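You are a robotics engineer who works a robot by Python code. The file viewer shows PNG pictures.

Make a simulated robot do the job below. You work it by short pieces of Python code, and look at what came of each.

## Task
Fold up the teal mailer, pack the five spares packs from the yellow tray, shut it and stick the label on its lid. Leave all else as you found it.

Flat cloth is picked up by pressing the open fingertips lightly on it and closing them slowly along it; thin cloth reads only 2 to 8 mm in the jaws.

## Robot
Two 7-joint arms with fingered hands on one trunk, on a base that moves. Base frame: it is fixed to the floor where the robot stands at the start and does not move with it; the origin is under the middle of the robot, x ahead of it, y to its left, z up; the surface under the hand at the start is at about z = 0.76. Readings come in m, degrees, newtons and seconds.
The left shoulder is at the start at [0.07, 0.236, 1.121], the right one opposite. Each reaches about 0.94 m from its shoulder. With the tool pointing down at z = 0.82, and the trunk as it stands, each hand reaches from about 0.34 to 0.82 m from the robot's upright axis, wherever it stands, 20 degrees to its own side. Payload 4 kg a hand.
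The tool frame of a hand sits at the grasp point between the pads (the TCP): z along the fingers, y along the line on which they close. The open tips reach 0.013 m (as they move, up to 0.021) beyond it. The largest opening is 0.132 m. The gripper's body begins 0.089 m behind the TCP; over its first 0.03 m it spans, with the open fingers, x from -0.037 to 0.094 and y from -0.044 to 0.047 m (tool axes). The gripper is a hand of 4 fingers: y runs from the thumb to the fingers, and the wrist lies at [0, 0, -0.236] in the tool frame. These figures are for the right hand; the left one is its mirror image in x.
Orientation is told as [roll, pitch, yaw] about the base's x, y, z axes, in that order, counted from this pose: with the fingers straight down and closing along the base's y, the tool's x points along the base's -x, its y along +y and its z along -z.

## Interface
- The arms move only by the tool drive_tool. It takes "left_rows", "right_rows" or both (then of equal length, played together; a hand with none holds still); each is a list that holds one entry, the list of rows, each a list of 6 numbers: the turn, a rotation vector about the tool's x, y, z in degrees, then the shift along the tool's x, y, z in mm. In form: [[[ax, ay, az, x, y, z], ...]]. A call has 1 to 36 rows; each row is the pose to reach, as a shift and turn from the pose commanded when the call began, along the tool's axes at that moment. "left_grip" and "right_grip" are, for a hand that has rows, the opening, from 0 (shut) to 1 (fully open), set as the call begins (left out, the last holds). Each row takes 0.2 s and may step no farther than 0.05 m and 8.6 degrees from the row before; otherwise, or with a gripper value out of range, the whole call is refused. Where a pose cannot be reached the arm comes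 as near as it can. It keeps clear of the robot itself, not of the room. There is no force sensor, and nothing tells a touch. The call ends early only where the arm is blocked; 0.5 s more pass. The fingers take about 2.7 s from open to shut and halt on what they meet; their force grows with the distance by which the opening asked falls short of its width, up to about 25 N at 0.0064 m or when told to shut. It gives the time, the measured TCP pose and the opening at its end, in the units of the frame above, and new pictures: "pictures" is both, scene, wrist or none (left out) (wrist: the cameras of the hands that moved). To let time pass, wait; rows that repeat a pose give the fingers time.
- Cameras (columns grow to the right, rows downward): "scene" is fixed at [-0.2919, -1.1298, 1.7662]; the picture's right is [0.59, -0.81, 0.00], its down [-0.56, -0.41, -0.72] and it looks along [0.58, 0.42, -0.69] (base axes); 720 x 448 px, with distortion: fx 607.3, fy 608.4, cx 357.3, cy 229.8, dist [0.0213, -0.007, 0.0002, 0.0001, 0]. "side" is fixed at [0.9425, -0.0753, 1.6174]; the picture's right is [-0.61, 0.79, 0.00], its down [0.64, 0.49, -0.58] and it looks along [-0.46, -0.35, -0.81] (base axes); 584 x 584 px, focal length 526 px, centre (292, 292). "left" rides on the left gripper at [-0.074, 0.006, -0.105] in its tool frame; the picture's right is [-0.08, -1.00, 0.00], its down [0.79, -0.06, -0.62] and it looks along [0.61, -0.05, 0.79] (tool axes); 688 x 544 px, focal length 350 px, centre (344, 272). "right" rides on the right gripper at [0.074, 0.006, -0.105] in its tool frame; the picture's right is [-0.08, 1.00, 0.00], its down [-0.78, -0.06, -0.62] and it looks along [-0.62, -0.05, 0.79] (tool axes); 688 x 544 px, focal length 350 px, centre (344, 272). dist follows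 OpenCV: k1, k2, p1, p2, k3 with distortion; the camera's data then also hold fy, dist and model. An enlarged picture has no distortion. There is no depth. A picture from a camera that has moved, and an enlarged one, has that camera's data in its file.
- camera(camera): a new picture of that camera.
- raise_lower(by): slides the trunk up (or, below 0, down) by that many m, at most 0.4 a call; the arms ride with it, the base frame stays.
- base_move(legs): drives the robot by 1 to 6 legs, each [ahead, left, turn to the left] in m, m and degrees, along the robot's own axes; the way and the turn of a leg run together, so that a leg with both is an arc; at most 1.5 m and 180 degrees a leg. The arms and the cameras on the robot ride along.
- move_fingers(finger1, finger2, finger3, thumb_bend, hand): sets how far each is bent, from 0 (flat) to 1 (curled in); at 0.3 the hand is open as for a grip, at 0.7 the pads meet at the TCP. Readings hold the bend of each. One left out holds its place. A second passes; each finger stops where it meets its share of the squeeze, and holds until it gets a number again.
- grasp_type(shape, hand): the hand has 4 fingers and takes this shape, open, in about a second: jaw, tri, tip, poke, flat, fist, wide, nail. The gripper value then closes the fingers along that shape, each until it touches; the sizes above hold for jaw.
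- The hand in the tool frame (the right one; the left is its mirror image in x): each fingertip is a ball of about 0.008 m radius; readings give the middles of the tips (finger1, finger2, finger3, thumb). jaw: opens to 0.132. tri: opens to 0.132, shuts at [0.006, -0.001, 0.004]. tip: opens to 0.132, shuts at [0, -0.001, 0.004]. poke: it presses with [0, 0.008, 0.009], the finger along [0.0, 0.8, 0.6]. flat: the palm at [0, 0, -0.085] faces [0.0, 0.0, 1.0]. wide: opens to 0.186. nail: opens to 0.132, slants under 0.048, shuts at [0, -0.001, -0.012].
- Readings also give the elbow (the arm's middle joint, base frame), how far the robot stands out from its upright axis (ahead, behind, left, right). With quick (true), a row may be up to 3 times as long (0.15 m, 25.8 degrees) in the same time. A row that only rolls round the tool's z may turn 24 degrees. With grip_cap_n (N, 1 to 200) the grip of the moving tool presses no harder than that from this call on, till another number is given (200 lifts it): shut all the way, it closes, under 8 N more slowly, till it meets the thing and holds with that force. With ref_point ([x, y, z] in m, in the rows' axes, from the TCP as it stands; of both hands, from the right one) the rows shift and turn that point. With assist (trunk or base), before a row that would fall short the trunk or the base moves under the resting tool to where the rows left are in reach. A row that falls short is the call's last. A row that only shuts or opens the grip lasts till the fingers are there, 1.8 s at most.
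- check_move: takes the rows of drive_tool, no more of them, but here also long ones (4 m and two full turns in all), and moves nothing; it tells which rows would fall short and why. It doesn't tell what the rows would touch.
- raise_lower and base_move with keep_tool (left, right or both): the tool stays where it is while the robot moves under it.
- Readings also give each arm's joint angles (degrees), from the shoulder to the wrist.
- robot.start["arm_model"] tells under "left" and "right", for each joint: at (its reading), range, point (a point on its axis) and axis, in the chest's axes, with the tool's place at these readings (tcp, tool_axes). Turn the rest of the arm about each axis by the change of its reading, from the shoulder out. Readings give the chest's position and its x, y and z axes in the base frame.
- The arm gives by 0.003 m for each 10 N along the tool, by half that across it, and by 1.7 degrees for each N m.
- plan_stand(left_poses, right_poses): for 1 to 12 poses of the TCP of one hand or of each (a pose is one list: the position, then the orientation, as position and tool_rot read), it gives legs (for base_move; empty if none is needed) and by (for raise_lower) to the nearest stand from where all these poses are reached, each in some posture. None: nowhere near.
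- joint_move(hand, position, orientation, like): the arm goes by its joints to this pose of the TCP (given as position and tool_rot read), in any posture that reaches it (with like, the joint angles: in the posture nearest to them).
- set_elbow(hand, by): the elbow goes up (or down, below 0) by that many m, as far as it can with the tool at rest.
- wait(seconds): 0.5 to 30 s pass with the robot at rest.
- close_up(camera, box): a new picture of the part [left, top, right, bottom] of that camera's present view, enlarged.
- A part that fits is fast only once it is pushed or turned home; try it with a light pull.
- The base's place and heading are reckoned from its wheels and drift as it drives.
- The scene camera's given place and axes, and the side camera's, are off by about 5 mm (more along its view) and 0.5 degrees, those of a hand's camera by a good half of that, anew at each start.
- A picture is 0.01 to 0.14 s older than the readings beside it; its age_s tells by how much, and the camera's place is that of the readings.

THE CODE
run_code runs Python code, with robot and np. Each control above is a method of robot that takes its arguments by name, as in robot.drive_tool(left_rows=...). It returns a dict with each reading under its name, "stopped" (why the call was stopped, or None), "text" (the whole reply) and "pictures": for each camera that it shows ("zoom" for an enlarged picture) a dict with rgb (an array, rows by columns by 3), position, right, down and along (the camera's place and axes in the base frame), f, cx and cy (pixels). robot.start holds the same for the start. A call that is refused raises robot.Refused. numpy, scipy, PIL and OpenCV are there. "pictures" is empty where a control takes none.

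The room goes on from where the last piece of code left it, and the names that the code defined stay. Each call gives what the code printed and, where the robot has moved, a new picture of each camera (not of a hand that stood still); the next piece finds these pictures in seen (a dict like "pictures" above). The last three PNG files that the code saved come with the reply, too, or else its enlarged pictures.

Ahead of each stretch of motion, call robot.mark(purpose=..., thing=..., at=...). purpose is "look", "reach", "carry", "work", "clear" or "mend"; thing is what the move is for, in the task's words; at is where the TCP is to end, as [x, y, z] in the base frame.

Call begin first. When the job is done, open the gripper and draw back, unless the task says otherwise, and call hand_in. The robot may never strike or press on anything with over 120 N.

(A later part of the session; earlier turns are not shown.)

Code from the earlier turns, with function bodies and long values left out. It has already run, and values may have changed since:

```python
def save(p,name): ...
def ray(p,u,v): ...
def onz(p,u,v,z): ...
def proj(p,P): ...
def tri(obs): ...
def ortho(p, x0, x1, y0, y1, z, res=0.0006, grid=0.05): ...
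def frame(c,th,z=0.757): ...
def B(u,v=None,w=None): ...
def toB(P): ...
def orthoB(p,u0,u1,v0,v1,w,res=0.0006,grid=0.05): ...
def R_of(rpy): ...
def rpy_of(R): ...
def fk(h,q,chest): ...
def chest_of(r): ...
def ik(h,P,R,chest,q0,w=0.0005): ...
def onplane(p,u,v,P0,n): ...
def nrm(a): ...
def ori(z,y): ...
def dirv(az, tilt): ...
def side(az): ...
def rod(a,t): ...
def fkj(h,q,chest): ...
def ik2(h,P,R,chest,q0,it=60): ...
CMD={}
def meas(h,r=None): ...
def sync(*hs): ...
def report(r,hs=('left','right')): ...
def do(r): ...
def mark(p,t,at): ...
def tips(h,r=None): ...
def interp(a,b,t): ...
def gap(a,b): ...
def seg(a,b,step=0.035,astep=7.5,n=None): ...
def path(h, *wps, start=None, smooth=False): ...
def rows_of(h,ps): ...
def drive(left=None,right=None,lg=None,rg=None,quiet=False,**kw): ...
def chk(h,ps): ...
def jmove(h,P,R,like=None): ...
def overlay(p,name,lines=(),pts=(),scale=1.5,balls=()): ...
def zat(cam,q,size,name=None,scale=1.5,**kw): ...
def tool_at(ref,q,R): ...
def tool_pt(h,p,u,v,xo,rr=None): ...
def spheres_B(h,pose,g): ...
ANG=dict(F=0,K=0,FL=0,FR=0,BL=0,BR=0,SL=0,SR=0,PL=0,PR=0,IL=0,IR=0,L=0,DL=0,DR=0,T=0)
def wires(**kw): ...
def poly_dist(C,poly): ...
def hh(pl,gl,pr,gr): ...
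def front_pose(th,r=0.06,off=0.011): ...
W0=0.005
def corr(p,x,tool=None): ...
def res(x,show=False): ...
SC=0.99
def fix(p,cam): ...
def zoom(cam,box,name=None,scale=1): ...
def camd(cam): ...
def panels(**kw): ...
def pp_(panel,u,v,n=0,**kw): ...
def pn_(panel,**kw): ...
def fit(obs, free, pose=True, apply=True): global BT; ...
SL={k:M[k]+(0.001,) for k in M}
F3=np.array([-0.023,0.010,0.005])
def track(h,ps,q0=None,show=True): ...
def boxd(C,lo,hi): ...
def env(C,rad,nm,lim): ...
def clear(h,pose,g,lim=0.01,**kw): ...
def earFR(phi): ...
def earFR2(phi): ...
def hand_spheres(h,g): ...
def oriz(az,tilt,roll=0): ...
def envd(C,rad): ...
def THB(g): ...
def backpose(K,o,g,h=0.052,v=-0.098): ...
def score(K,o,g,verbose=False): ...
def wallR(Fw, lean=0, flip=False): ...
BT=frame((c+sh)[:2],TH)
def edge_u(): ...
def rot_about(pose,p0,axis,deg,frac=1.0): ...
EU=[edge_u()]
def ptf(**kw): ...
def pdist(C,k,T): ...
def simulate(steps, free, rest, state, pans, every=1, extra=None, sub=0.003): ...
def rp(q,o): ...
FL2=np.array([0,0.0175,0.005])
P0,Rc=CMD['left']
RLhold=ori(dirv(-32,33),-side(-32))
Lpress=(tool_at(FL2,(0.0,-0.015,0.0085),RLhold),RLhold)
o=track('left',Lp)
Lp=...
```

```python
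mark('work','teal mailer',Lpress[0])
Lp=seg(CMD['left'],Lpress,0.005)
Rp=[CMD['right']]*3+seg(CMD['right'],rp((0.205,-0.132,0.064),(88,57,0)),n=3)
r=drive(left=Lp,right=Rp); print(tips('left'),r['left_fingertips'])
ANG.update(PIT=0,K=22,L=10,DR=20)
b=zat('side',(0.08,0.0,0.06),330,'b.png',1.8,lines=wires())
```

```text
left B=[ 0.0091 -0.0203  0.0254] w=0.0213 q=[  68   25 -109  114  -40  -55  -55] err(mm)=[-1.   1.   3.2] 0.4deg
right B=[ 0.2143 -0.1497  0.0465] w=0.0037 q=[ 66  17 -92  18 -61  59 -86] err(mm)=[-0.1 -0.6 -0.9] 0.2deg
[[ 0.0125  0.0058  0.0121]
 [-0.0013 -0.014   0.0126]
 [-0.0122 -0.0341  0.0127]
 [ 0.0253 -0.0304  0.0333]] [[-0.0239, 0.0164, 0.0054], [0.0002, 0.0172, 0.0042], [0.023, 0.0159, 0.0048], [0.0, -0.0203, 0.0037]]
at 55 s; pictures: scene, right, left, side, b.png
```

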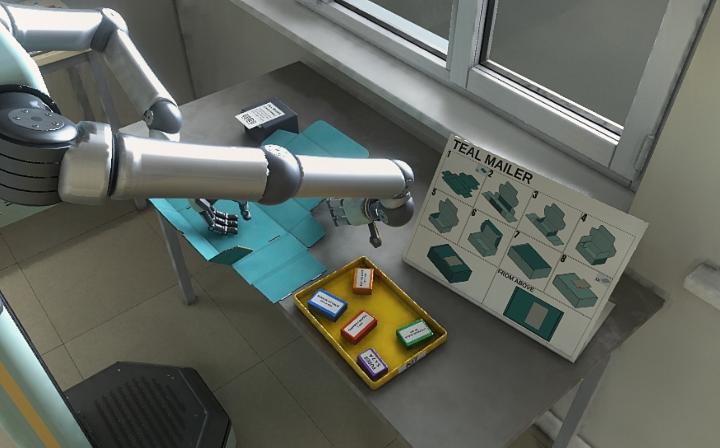

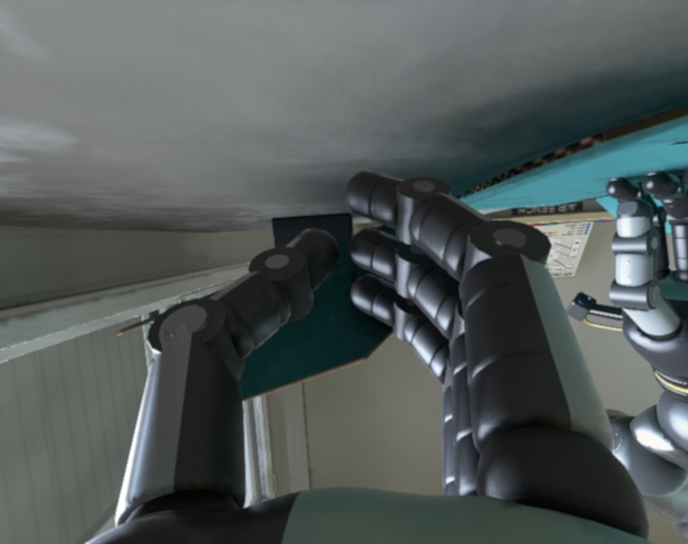

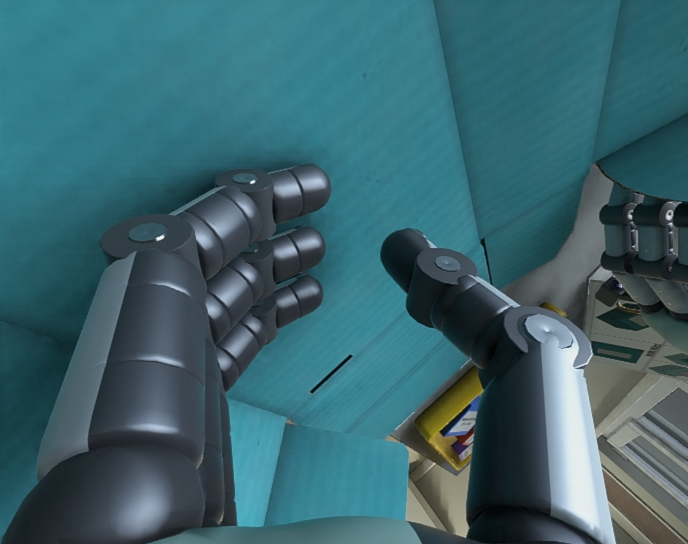

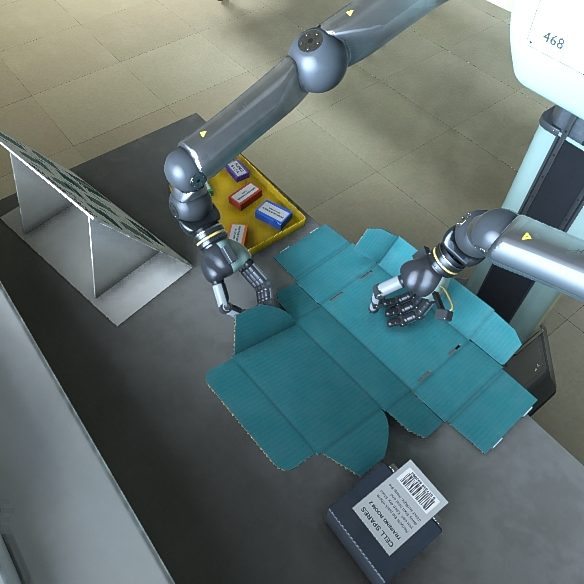

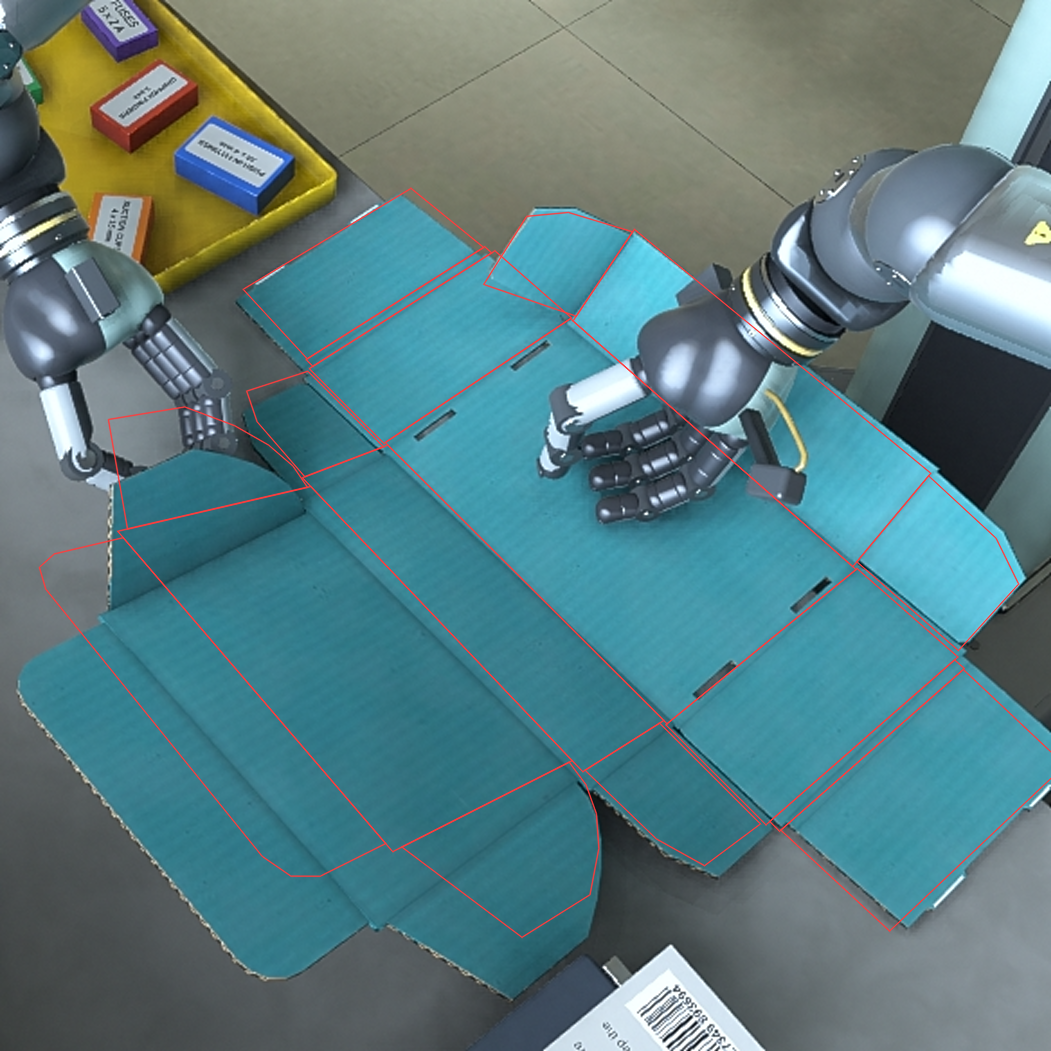

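```python
ob=[(b,1.8,'floor',SL['sR1'],(530,356)),(b,1.8,'floor',SL['sR2'],(435,425)),(b,1.8,'floor',SL['sL1'],(811,596)),(b,1.8,'floor',SL['sL2'],(715,680)),
(b,1.8,'K',(.154,-.111),(304,500)),(b,1.8,'BL',(.137,.194),(718,876)),(b,1.8,'DR',(.280,-.175),(111,486)),(b,1.8,'DL',(.280,.175),(512,997)),(b,1.8,'L',(.309,-.111),(99,618)),(b,1.8,'L',(.309,.111),(376,931)),
(b,1.8,'F',(-.154,-.119),(637,232)),(b,1.8,'F',(-.154,.119),(938,469)),(b,1.8,'IR',(.074,-.275),(236,299)),(b,1.8,'IL',(.074,.275),(908,926))]
fit(ob,['K','L','F','DR']); EU[0]=edge_u(); print(EU, tips('right'))
print(clear('right',meas('right'),0.03))
overlay(b,'b.png',lines=wires(),scale=1.8);
a=zat('scene',(0.2,0.1,0.07),150,'a.png',1.4,lines=wires())
```

```text
shift [1.2 2.1 1.9] {'K': np.float64(18.6), 'L': np.float64(-4.1), 'F': np.float64(42.8), 'DR': np.float64(52.5)} res [0.1 0.3 0.9 0.8 4.2 1.7 0.6 1.3 0.8 1.  0.8 0.8 1.3 1.5]
[np.float64(-0.05179925375202459)] [[ 0.1972 -0.1661  0.0246]
 [ 0.1983 -0.1545  0.0437]
 [ 0.2001 -0.1419  0.0631]
 [ 0.219  -0.1557  0.0442]]
DR:f3.3.00 3
at 55 s; pictures: b.png, a.png
```

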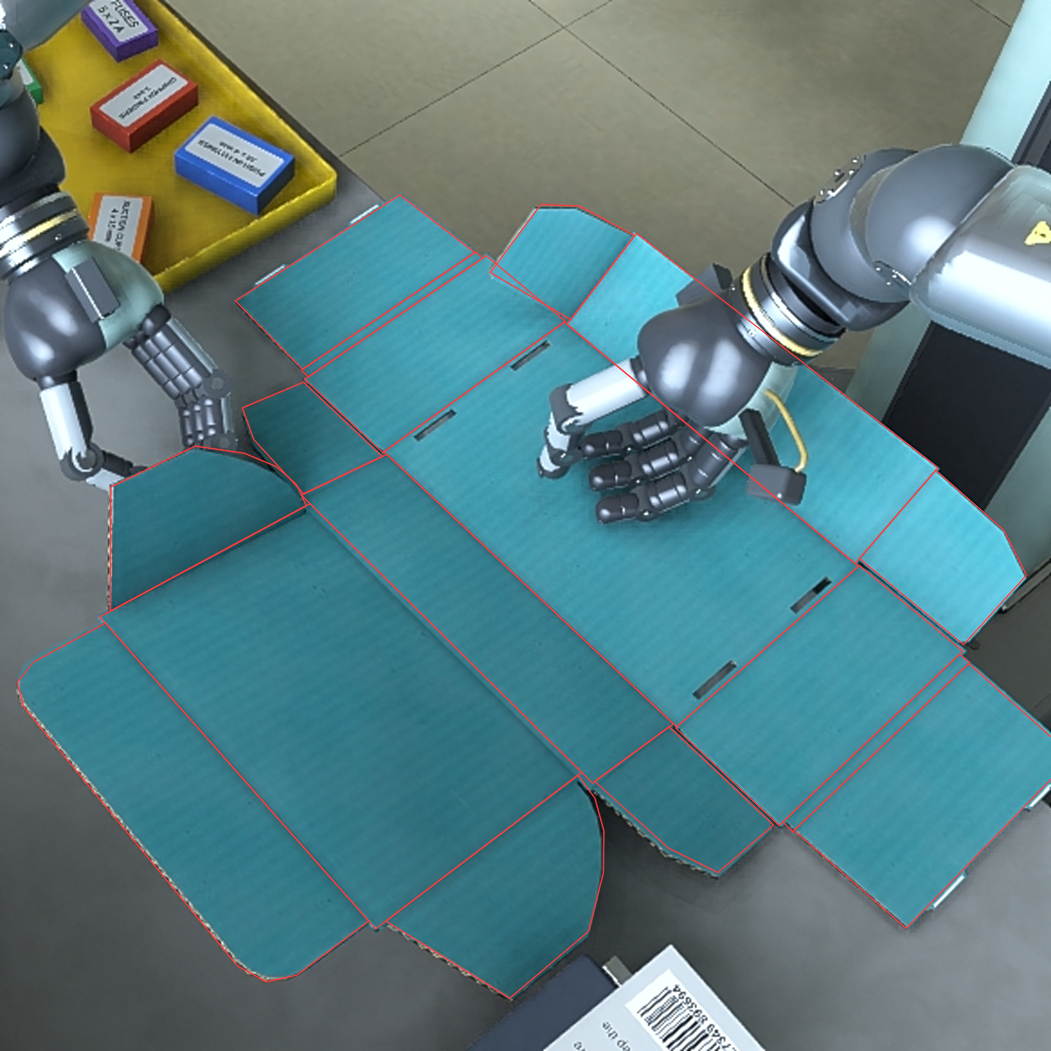

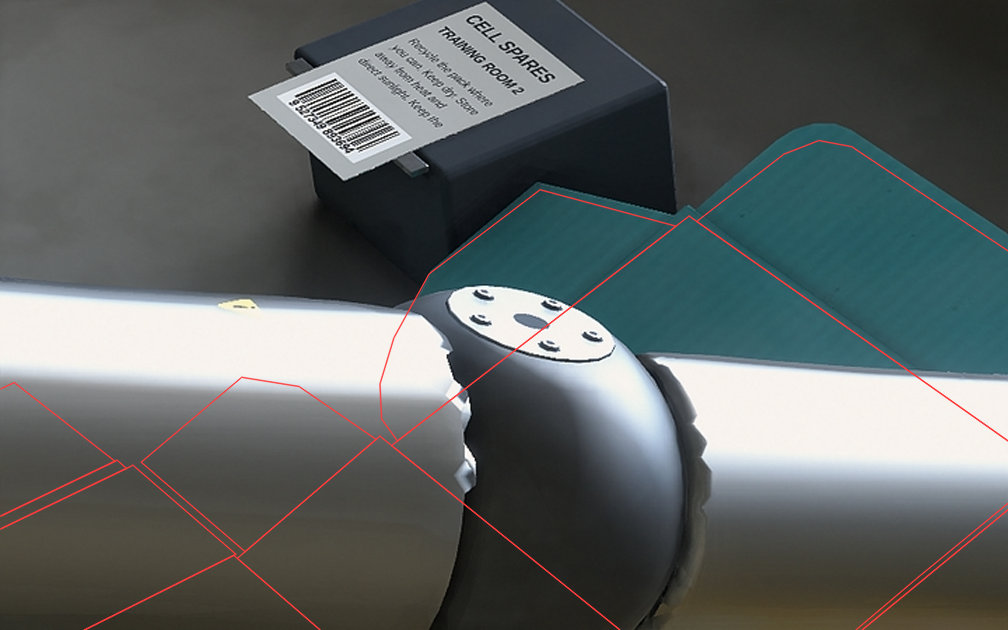

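```python
ANG.update(K=16.5,L=0)
Lpress=(Lpress[0]-np.array([0,0,0.003]),Lpress[1])
R0_=CMD['right']; hinge=B(0.0792,0,W0); axK=-BT[:3,1]
tip0=R0_[0]+R0_[1]@F3
Rp=[(rot_about((tip0,R0_[1]),hinge,axK,t)[0]-R0_[1]@F3,R0_[1]) for t in np.linspace(0,20,7)]
mark('work','teal mailer',Rp[-1][0])
r=drive(left=[Lpress]*2,right=Rp); print(tips('right'))
b=zat('side',(0.12,0.0,0.08),330,'b.png',1.8,lines=wires(K=36))
```

```text
left B=[ 0.0095 -0.0238  0.0287] w=0.0222 q=[  68   25 -109  114  -40  -54  -55] err(mm)=[ 1.3 -0.1  9.5] 0.3deg
right B=[ 0.1805 -0.1582  0.0868] w=0.0037 q=[ 54  26 -41  36 -84  15 -96] err(mm)=[-0.2 -0.2  1.8] 0.1deg
[[ 0.1697 -0.1657  0.0649]
 [ 0.1708 -0.154   0.084 ]
 [ 0.1711 -0.1394  0.103 ]
 [ 0.1924 -0.1558  0.0845]]
at 57 s; pictures: scene, right, side, b.png
```

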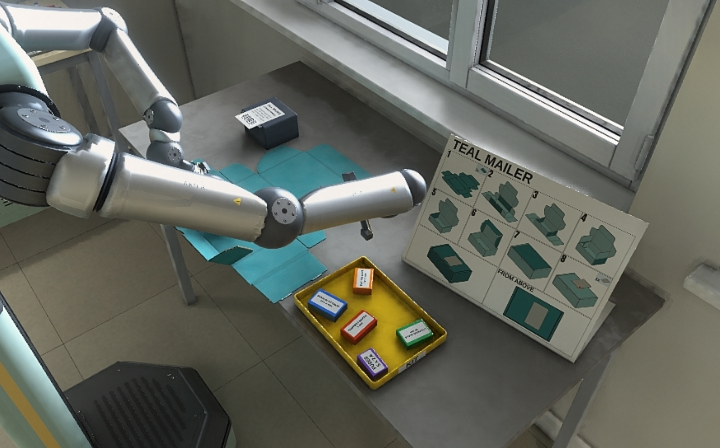

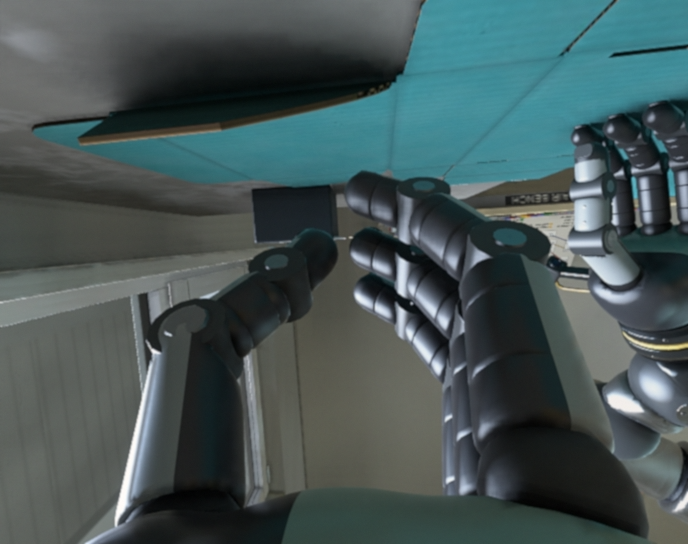

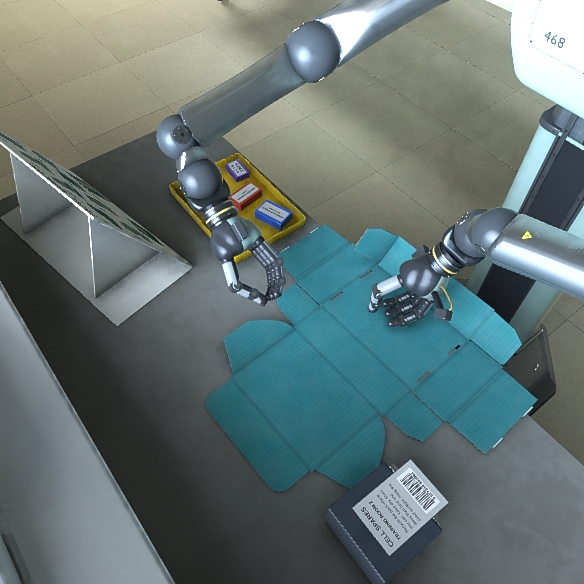

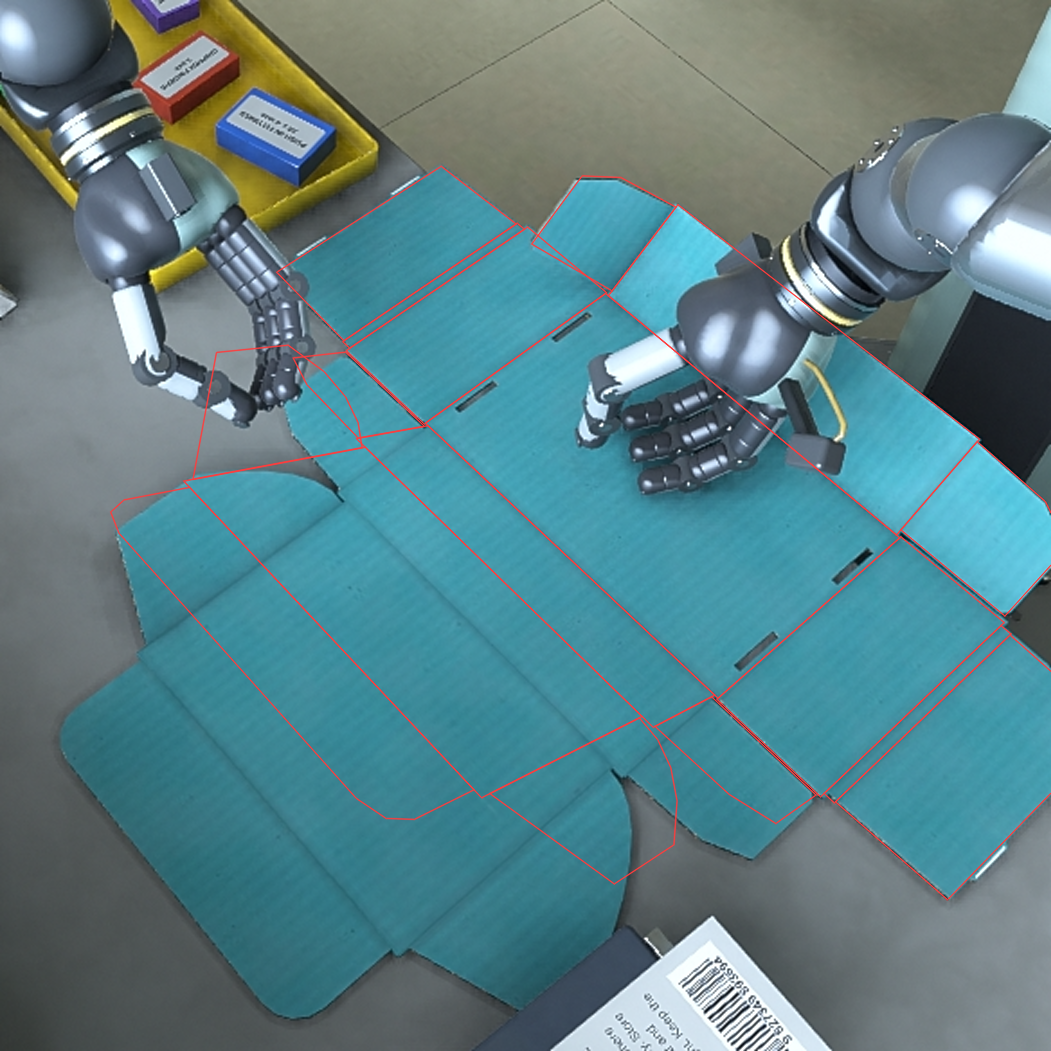

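```python
ANG.update(K=0,L=0,DR=22)
pr=fix(seen['right'],'right'); pl=camd('left')
ob=[(b,1.8,'floor',SL['sR1'],(572,327)),(b,1.8,'floor',SL['sR2'],(476,396)),(b,1.8,'floor',SL['sL1'],(853,566)),(b,1.8,'floor',SL['sL2'],(756,652)),
(b,1.8,'BL',(.137,.194),(753,858)),(b,1.8,'DR',(.280,-.175),(116,529)),(b,1.8,'L',(.309,-.111),(138,654)),(b,1.8,'L',(.309,.111),(400,955)),(pr,1,'DR',(.280,-.175),(80,141)),(pr,1,'DR',(.221,-.175),(221,126)),
(b,1.8,'F',(-.154,-.119),(679,205)),(b,1.8,'F',(-.154,.119),(980,439)),(b,1.8,'FR',(-.137,-.194),(578,178)),(b,1.8,'IL',(.074,.275),(949,898))]
fit(ob,['K','L','F','DR','FR']); EU[0]=edge_u()
overlay(pr,'a.png',lines=wires(),scale=1.5); overlay(pl,'c.png',lines=wires(),scale=1.5)
b=zat('side',(-0.09,-0.1,0.03),110,'b.png',1.5,lines=wires())
```

```text
shift [-0.3  0.5  0.1] {'K': np.float64(1.1), 'L': np.float64(-2.0), 'F': np.float64(44.5), 'DR': np.float64(30.3), 'FR': np.float64(59.6)} res [0.6 1.  0.5 1.1 1.5 1.1 1.4 0.8 1.2 0.6 1.3 0.3 0.5 0.9]
at 57 s; pictures: a.png, c.png, b.png
```

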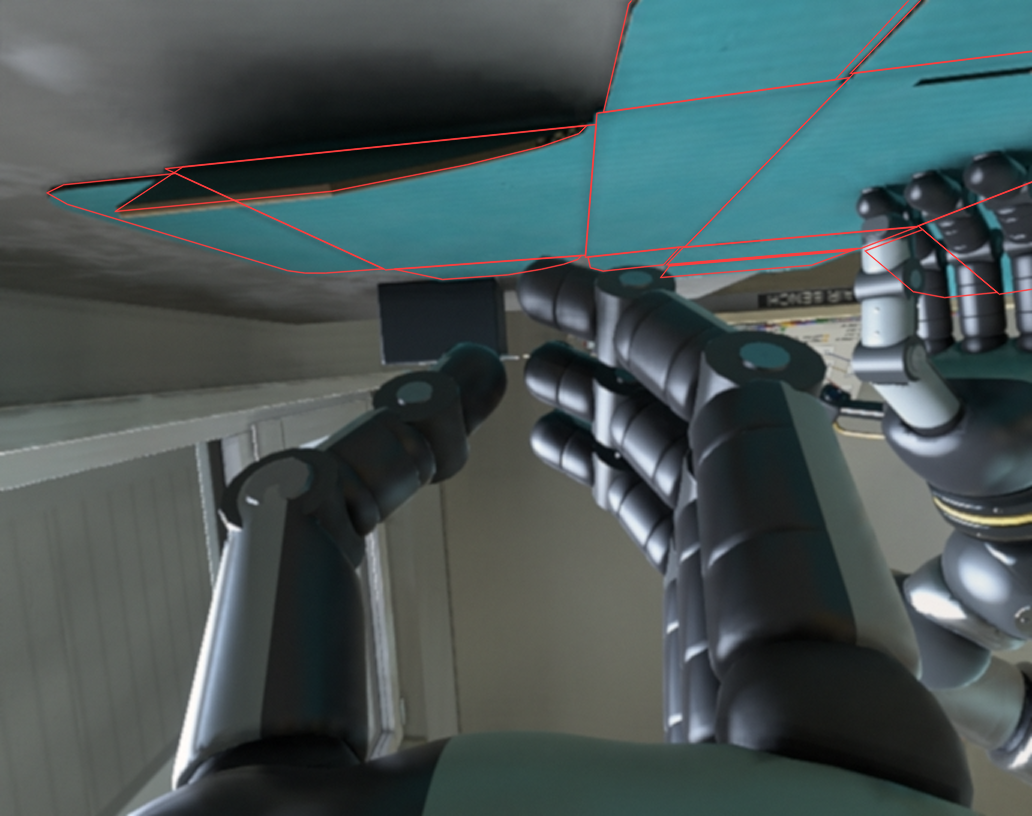

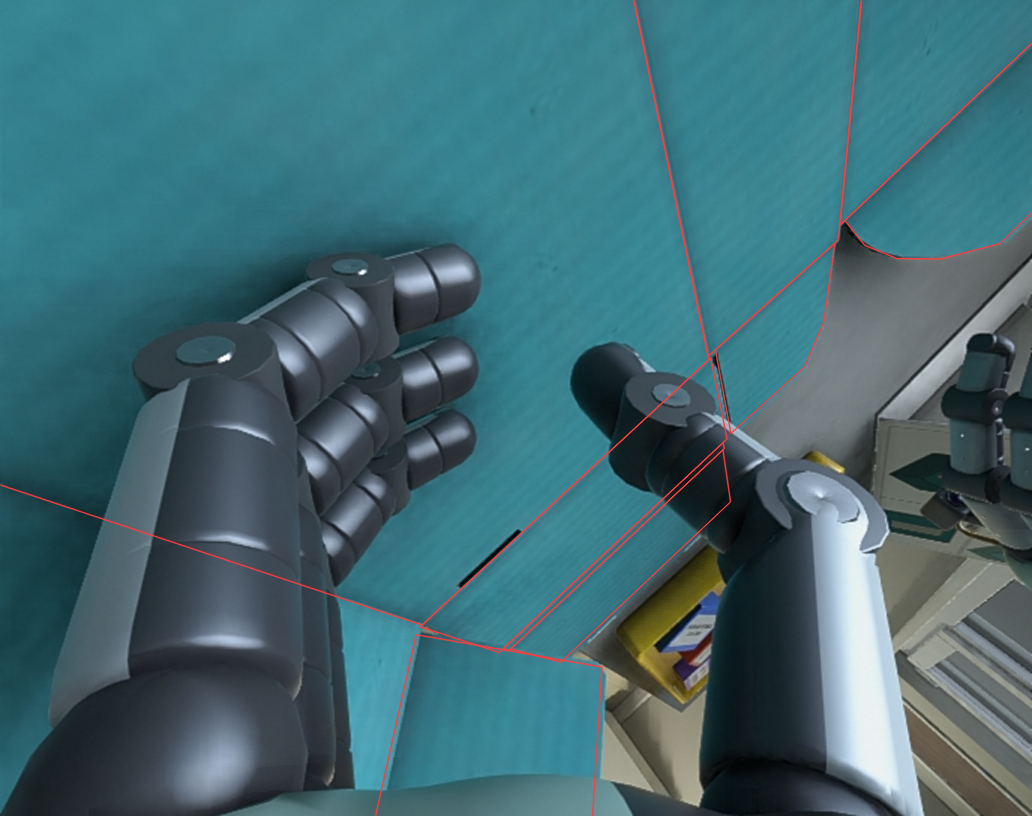

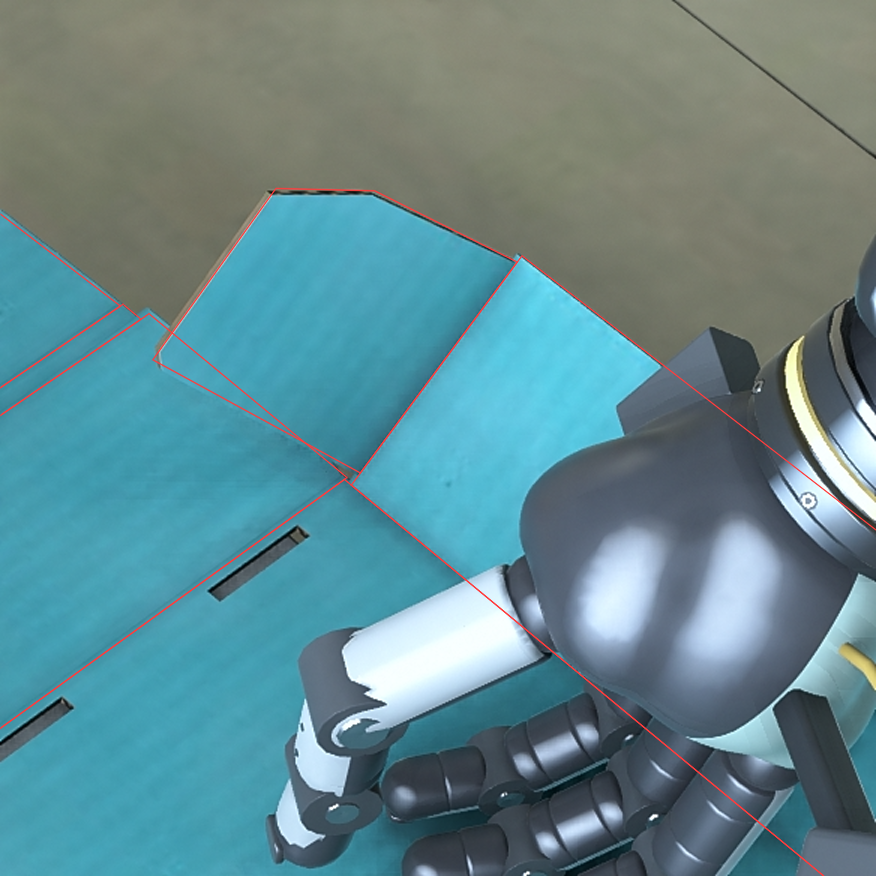

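```python
ANG.update(K=0,L=0,DR=30,F=44,FR=60)
def flap_pose(K,L,phi,hand_phi=None,lean=12,follow=1.0,u=0.207,d=0.040):
    P=B(pp_('DR',u,-0.111-d/SC,0,K=K,L=L,DR=phi))
    T=ptf(K=(K+L)*follow,L=0,DR=phi if hand_phi is None else hand_phi)['DR'][0]; l=np.radians(lean)
    return P,ori(T@np.array([np.sin(l),np.cos(l),0]),T[:,2])
g0=flap_pose(0,0,46,50); g0=(g0[0]+np.array([0,0,0.001]),g0[1])
pre=(g0[0]+BT[:3,:3]@np.array([-0.008,-0.04,0.02]),g0[1])
Rp=path('right',(B(0.185,-0.185,0.085),interp(CMD['right'],pre,0.5)[1],0.03,8),pre+(0.02,8),g0+(0.012,),smooth=True)
print([clear('right',p,0.2,lim=0.006) for p in Rp]); track('right',Rp); chk('right',Rp)
arc=[]
for K in np.linspace(0,100,19)[1:]:
    L=8*min(1,K/70); phi=np.interp(K,[0,25],[46,56]); arc.append(flap_pose(K,L,phi,np.interp(K,[0,25],[50,56]),follow=0.85))
    if len(arc)%3==0: print(round(K),toB(arc[-1][0]),clear('right',arc[-1],0,K=K,L=L,DR=phi),'|',hh(CMD['left'],.17,arc[-1],0),'|',clear('left',meas('left'),.17,K=K,L=L,DR=phi))
o=track('right',Rp+arc); print([round(x[2]) for x in o]); chk('right',Rp+arc)
```

```text
['', '', '', '', '', '', '', '', '', '', '', '', '', '', 'DR:th.3.00 3', 'DR:th.3.00 2, table:th.3.00 5']
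right max err 0.0 min margin 4 end q [ 53.  33. -64.  61. -56.   8.  16.] elbow [-0.13 -0.4   0.34]
every row is in reach
right fingertips at the last pose, as now bent (base frame): [[0.545, -0.409, 0.791], [0.567, -0.416, 0.795], [0.588, -0.424, 0.797], [0.563, -0.433, 0.781]]
17 [ 0.189  -0.1341  0.0729] DR:f3.3.00 -2 | th.1.00-cam 130 | floor:f3.3.00 -0, table:f3.3.00 2
33 [ 0.1622 -0.1323  0.1034] DR:f3.3.00 -3 | th.1.00-f1.1.00 111 | floor:f3.3.00 -0, table:f3.3.00 2
50 [ 0.1284 -0.1323  0.1232] DR:f3.3.00 -3 | th.1.00-f1.1.00 92 | floor:f3.3.00 -0, table:f3.3.00 2
67 [ 0.0905 -0.1323  0.1318] DR:f3.3.00 -4 | th.1.00-f1.1.50 78 | floor:f3.3.00 -0, table:f3.3.00 2
83 [ 0.0533 -0.1323  0.1294] FR:cam 9, DR:f3.3.00 -4 | th.1.00-f1.2.00 69 | floor:f3.3.00 -0, table:f3.3.00 2
100 [ 0.0187 -0.1323  0.1168] FR:f1.0.00 -10, SR:cam -17, PR:cam -7, IR:cam -0, DR:f3.3.00 -5, table:cam -15 | th.1.00-f1.2.75 67 | floor:f3.3.00 -0, table:f3.3.00 2
right max err 0.0 min margin 4 end q [  0.  47. -66.  98.  45.  30. -52.] elbow [-0.37 -0.46  0.26]
[4, 8, 11, 14, 16, 18, 20, 21, 22, 22, 22, 23, 24, 25, 27, 28, 32, 37, 42, 47, 44, 40, 36, 34, 32, 30, 30, 30, 31, 33, 35, 38, 42, 39]
every row is in reach
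right fingertips at the last pose, as now bent (base frame): [[0.388, -0.37, 0.853], [0.383, -0.371, 0.875], [0.379, -0.373, 0.897], [0.391, -0.392, 0.875]]
at 57 s; pictures: scene, side
```

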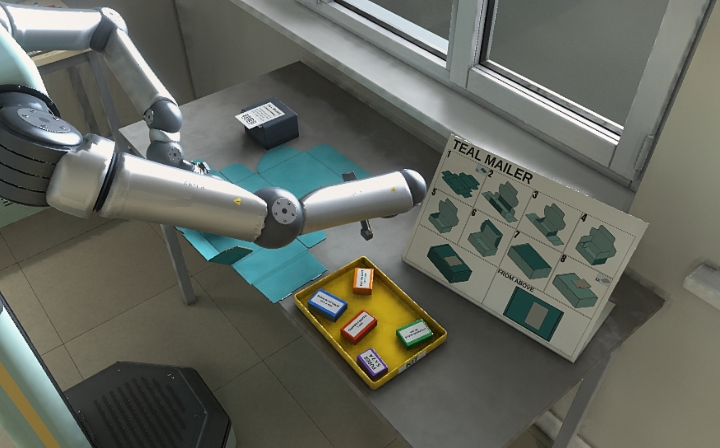

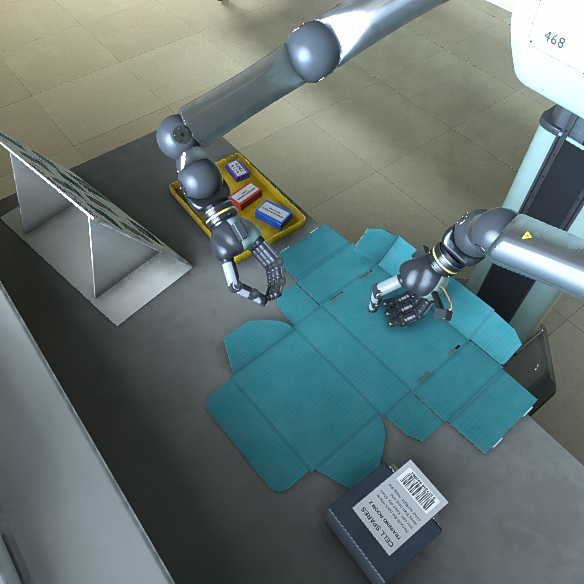

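```python
g0=flap_pose(0,0,46,50,lean=-3); g0=(g0[0]+np.array([0,0,0.001]),g0[1])
pre=(g0[0]+BT[:3,:3]@np.array([0,-0.04,0.022]),g0[1])
Rp=path('right',(B(0.185,-0.185,0.085),interp(CMD['right'],pre,0.6)[1],0.03,8),pre+(0.02,8),g0+(0.012,),smooth=True)
print([clear('right',p,0.2,lim=0.006) for p in Rp])
arc=[]
for K in np.linspace(0,99,19)[1:]:
    L=5*min(1,K/70); phi=np.interp(K,[0,25],[46,54]); arc.append(flap_pose(K,L,phi,np.interp(K,[0,25],[50,54]),follow=0.96,lean=np.interp(K,[0,30,99],[-3,-3,-28])))
    if len(arc)%3==0 or K>90: print(round(K),toB(arc[-1][0]),clear('right',arc[-1],0,K=K,L=L,DR=phi,lim=0.02),'|',hh(CMD['left'],.17,arc[-1],0))
o=track('right',Rp+arc); print([round(x[2]) for x in o]); chk('right',Rp); chk('right',Rp+arc)
```

```text
['', '', '', '', '', '', '', '', '', '', '', '', '', 'DR:th.3.00 5', 'DR:th.3.00 2', 'DR:th.3.00 2, table:th.3.00 5']
16 [ 0.19   -0.1349  0.0715] DR:f3.3.00 -2 | th.1.00-f1.1.50 146
33 [ 0.1647 -0.1334  0.1017] DR:f3.3.00 -2 | th.1.00-f1.1.50 123
50 [ 0.1325 -0.1334  0.1221] DR:f3.3.00 -2 | th.1.00-f1.1.75 106
66 [ 0.0958 -0.1334  0.1321] L:f3.3.00 20, DR:f3.3.00 -2 | th.1.00-f1.2.00 90
82 [ 0.0587 -0.1334  0.1315] L:f3.3.00 18, DR:f3.3.00 -2 | th.1.00-f1.2.50 81
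94 [ 0.035  -0.1334  0.1252] L:f3.3.00 16, DR:f3.3.00 -2 | th.1.00-f1.3.00 78
99 [ 0.0236 -0.1334  0.1204] L:f3.3.00 16, DR:f3.3.00 -2 | palm-f3.1.25 76
right max err 0.0 min margin 4 end q [ 20.  65. -80. 125.  28. -15. -54.] elbow [-0.33 -0.53  0.35]
[4, 7, 9, 11, 12, 13, 13, 14, 14, 14, 15, 18, 22, 24, 26, 28, 27, 30, 35, 39, 44, 48, 43, 39, 35, 31, 28, 25, 23, 21, 20, 19, 19, 19]
every row is in reach
right fingertips at the last pose, as now bent (base frame): [[0.543, -0.412, 0.795], [0.565, -0.416, 0.794], [0.588, -0.419, 0.793], [0.562, -0.433, 0.781]]
every row is in reach
right fingertips at the last pose, as now bent (base frame): [[0.381, -0.379, 0.853], [0.388, -0.374, 0.875], [0.395, -0.368, 0.896], [0.395, -0.394, 0.877]]
at 57 s; pictures: scene, side
```

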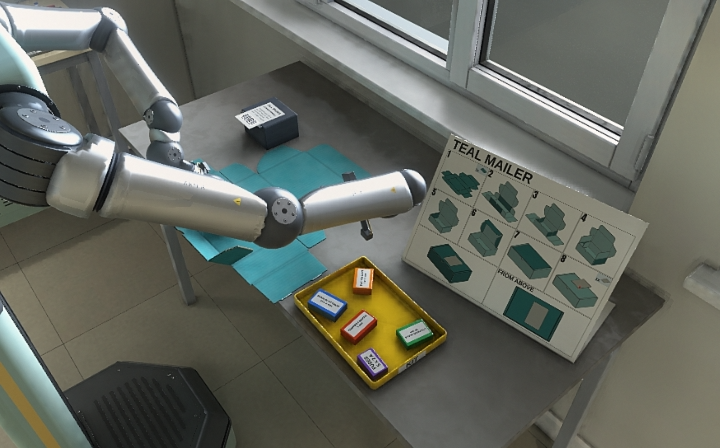

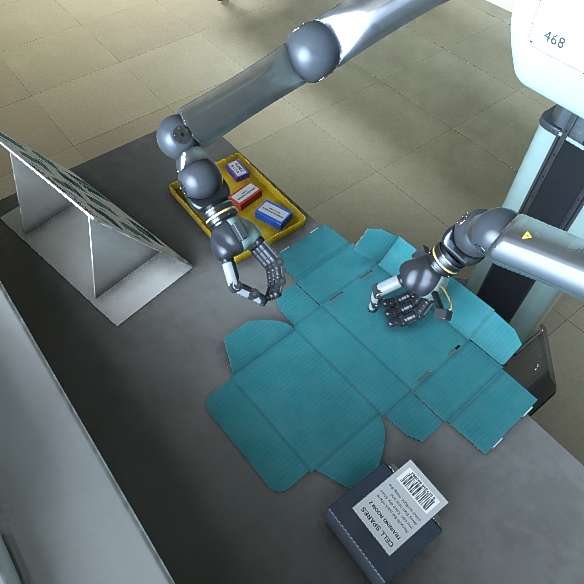

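```python
Lpress=(Lpress[0]+np.array([0,0,0.0015]),Lpress[1])
mark('mend','teal mailer',g0[0])
r=drive(right=Rp,left=[Lpress],rg=0.2); print(tips('right'))
overlay(camd('right'),'a.png',lines=wires(),scale=1.4,balls=tips('right'))
b=zat('side',(0.2,-0.13,0.03),130,'b.png',1.4,lines=wires(),balls=tips('right'))
```

```text
left B=[ 0.0097 -0.0245  0.0288] w=0.0224 q=[  68   25 -109  114  -41  -54  -55] err(mm)=[ 1.3 -0.2  8.1] 0.3deg
right B=[ 0.2062 -0.1361  0.0346] w=0.0255 q=[ 71  12 -95  19 -68  42   5] err(mm)=[ 1.3  1.6 -0.2] 0.3deg
[[ 0.1829 -0.1176  0.0454]
 [ 0.206  -0.1164  0.0437]
 [ 0.2289 -0.1156  0.0426]
 [ 0.2063 -0.1509  0.0157]]
at 61 s; pictures: scene, right, side, a.png, b.png
```

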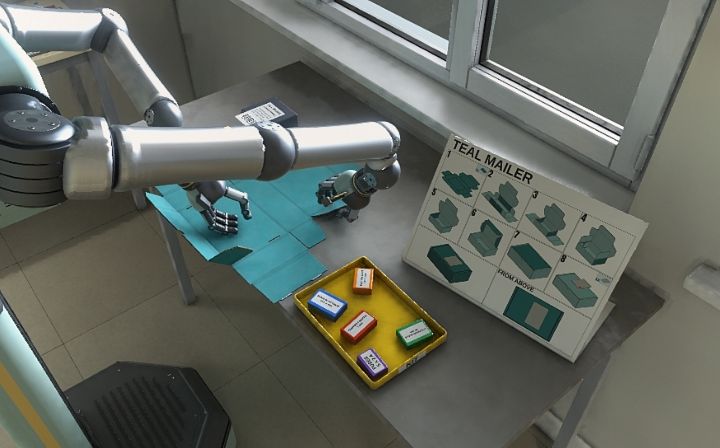

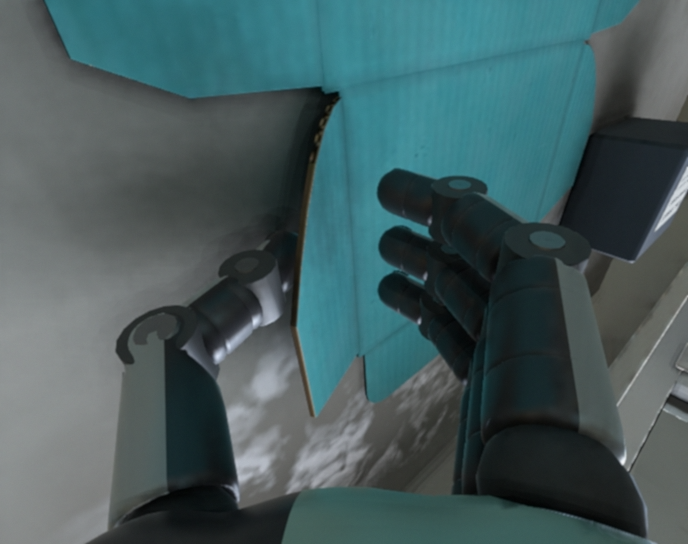

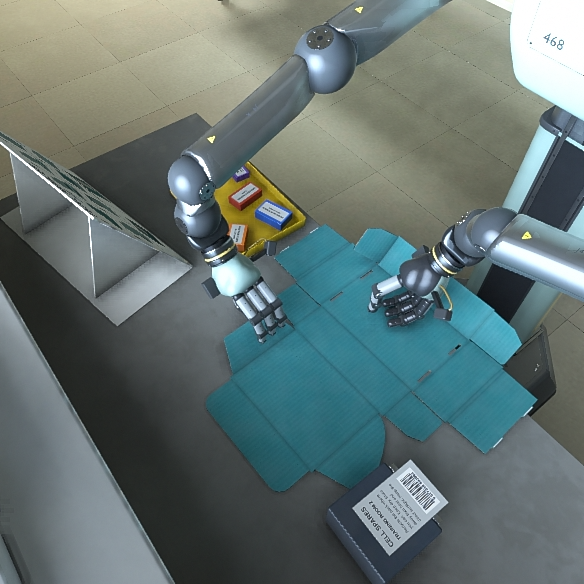

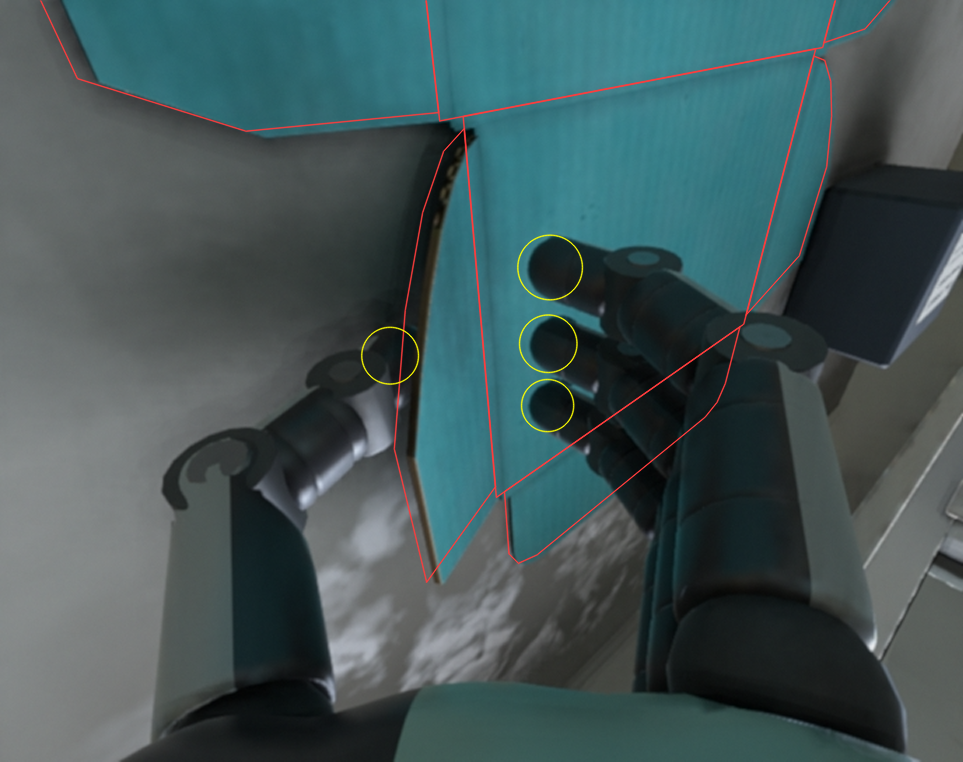

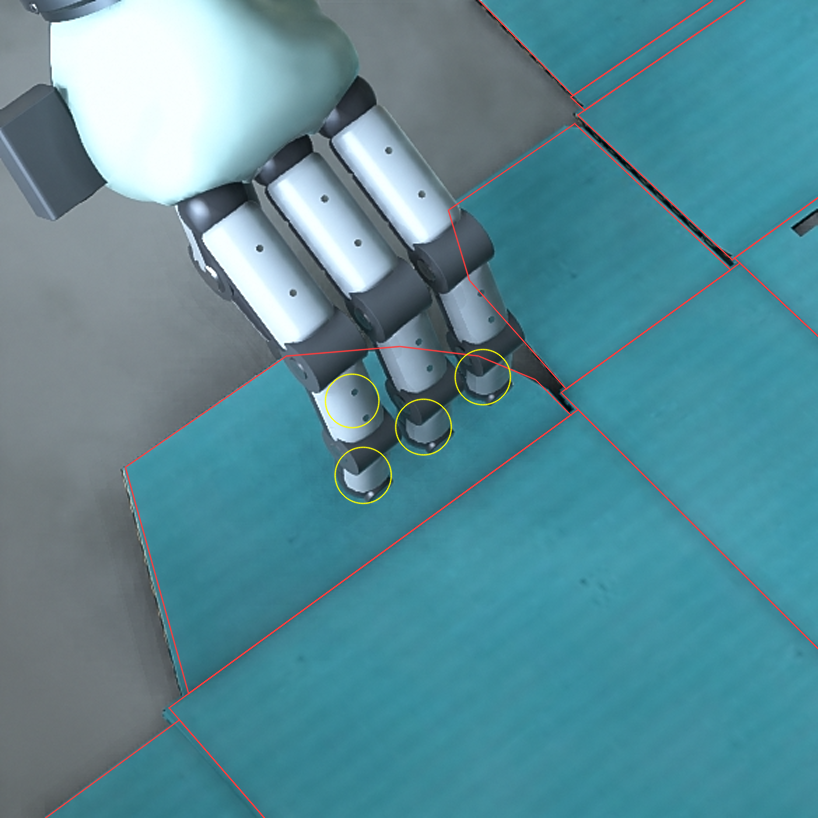

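```python
mark('work','teal mailer',arc[-1][0])
r=drive(right=[CMD['right']],rg=0,grip_cap_n=200); print(r['right_fingertips'])
r=drive(right=arc[:9]); report(r,('left',)); print(r['right_fingertips'])
b=zat('side',(0.1,0.0,0.1),330,'b.png',1.6,lines=wires(K=49.5,L=3,DR=54))
```

```text
right B=[ 0.2062 -0.1351  0.0351] w=0.0060 q=[ 71  12 -95  19 -68  42   5] err(mm)=[1.3 2.5 0.3] 0.4deg
[[0.0238, 0.0015, 0.003], [0.0001, 0.0017, 0.004], [-0.0235, 0.0011, 0.0044], [0.0002, -0.0142, 0.0022]]
right B=[ 0.1347 -0.1338  0.121 ] w=0.0043 q=[ 31  52 -48 108 -38 -15  -3] err(mm)=[ 2.2 -0.4 -1.1] 0.3deg
left B=[ 0.0093 -0.026   0.0283] w=0.0221 q=[  68   25 -109  114  -40  -54  -56] err(mm)=[ 0.9 -1.7  7.6] 0.4deg
[[0.0233, -0.0003, 0.0017], [-0.0004, 0.0004, 0.0044], [-0.0237, -0.0004, 0.0035], [0.0001, -0.0151, 0.0026]]
at 66 s; pictures: scene, right, side, b.png
```

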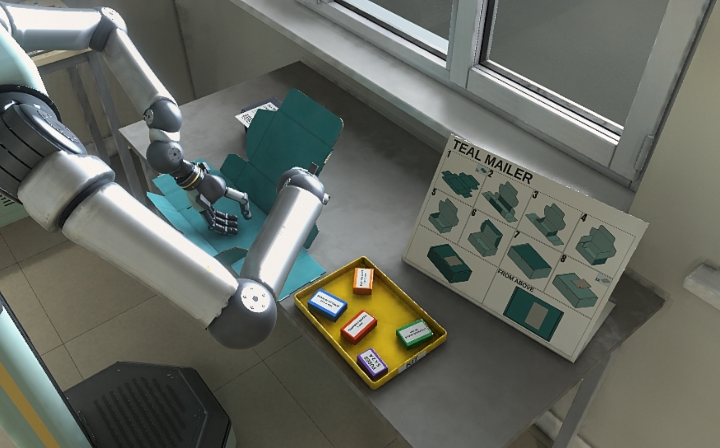

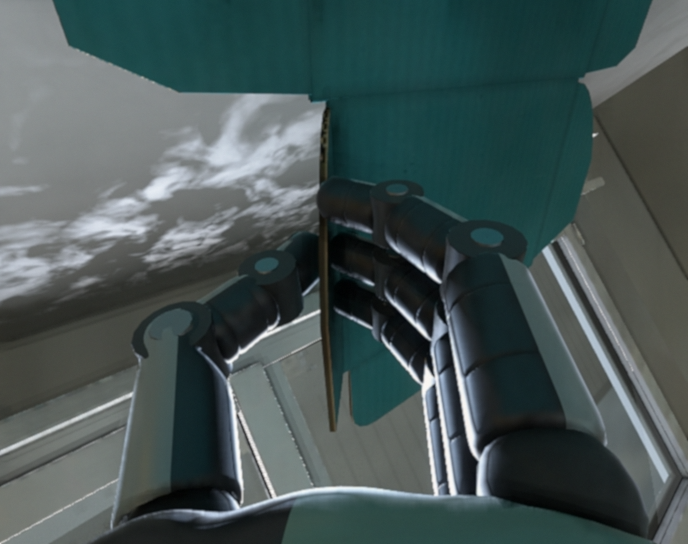

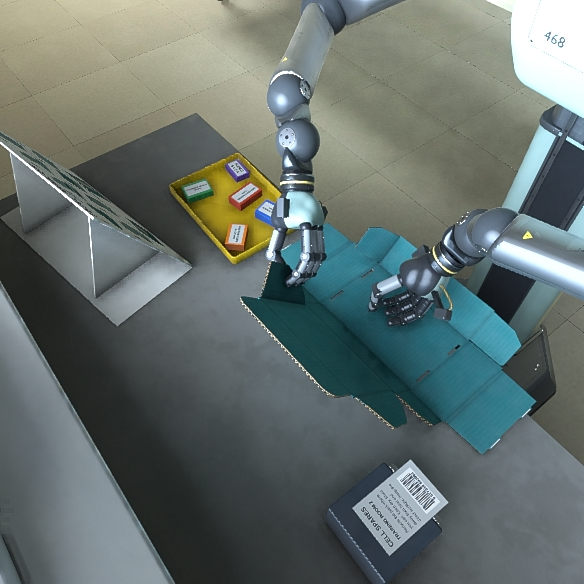

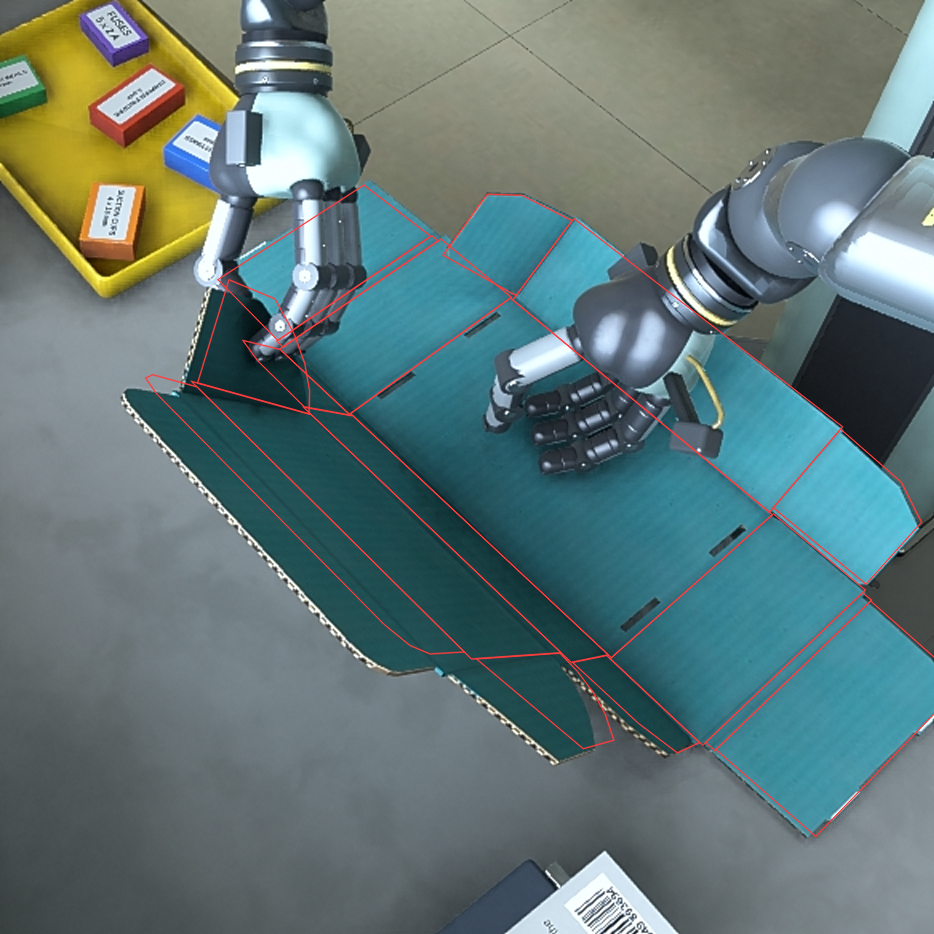

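```python
def arcp(K): return flap_pose(K,5*min(1,K/70),np.interp(K,[0,25],[46,54]),np.interp(K,[0,25],[50,54]),follow=0.96,lean=np.interp(K,[0,30,99,106],[-3,-3,-28,-32]))
A2=[arcp(K) for K in np.linspace(49.5,106,11)[1:]]
print(clear('right',A2[-1],0,K=103,L=5,DR=54,lim=0.02),'|',clear('left',meas('left'),.17,K=103,L=5,DR=54,lim=0.03))
r=drive(right=A2); report(r,('left',)); print(r['right_fingertips'])
a=zat('scene',(0.03,0.0,0.12),260,'a.png',1.6,lines=wires(K=103,L=3,DR=54))
b=zat('side',(0.03,0.0,0.12),330,'b.png',1.6,lines=wires(K=103,L=3,DR=54))
```

```text
FR:f1.0.50 7, DR:th.3.00 -3 | floor:f1.3.00 -1, K:th.1.50 27, L:th.1.00 19, table:f1.3.00 1
right B=[ 0.0113 -0.1347  0.1188] w=0.0015 q=[ -4  60 -55 125  23 -12 -67] err(mm)=[ 1.3 -1.2  6. ] 1.0deg
left B=[ 0.0091 -0.0262  0.0281] w=0.0221 q=[  68   25 -109  114  -40  -54  -56] err(mm)=[ 0.7 -2.   7.4] 0.2deg
[[0.0232, -0.0073, -0.0012], [-0.0004, 0.0004, 0.0044], [-0.0237, -0.0004, 0.0035], [0.0007, -0.0139, 0.0031]]
at 69 s; pictures: scene, right, side, a.png, b.png
```

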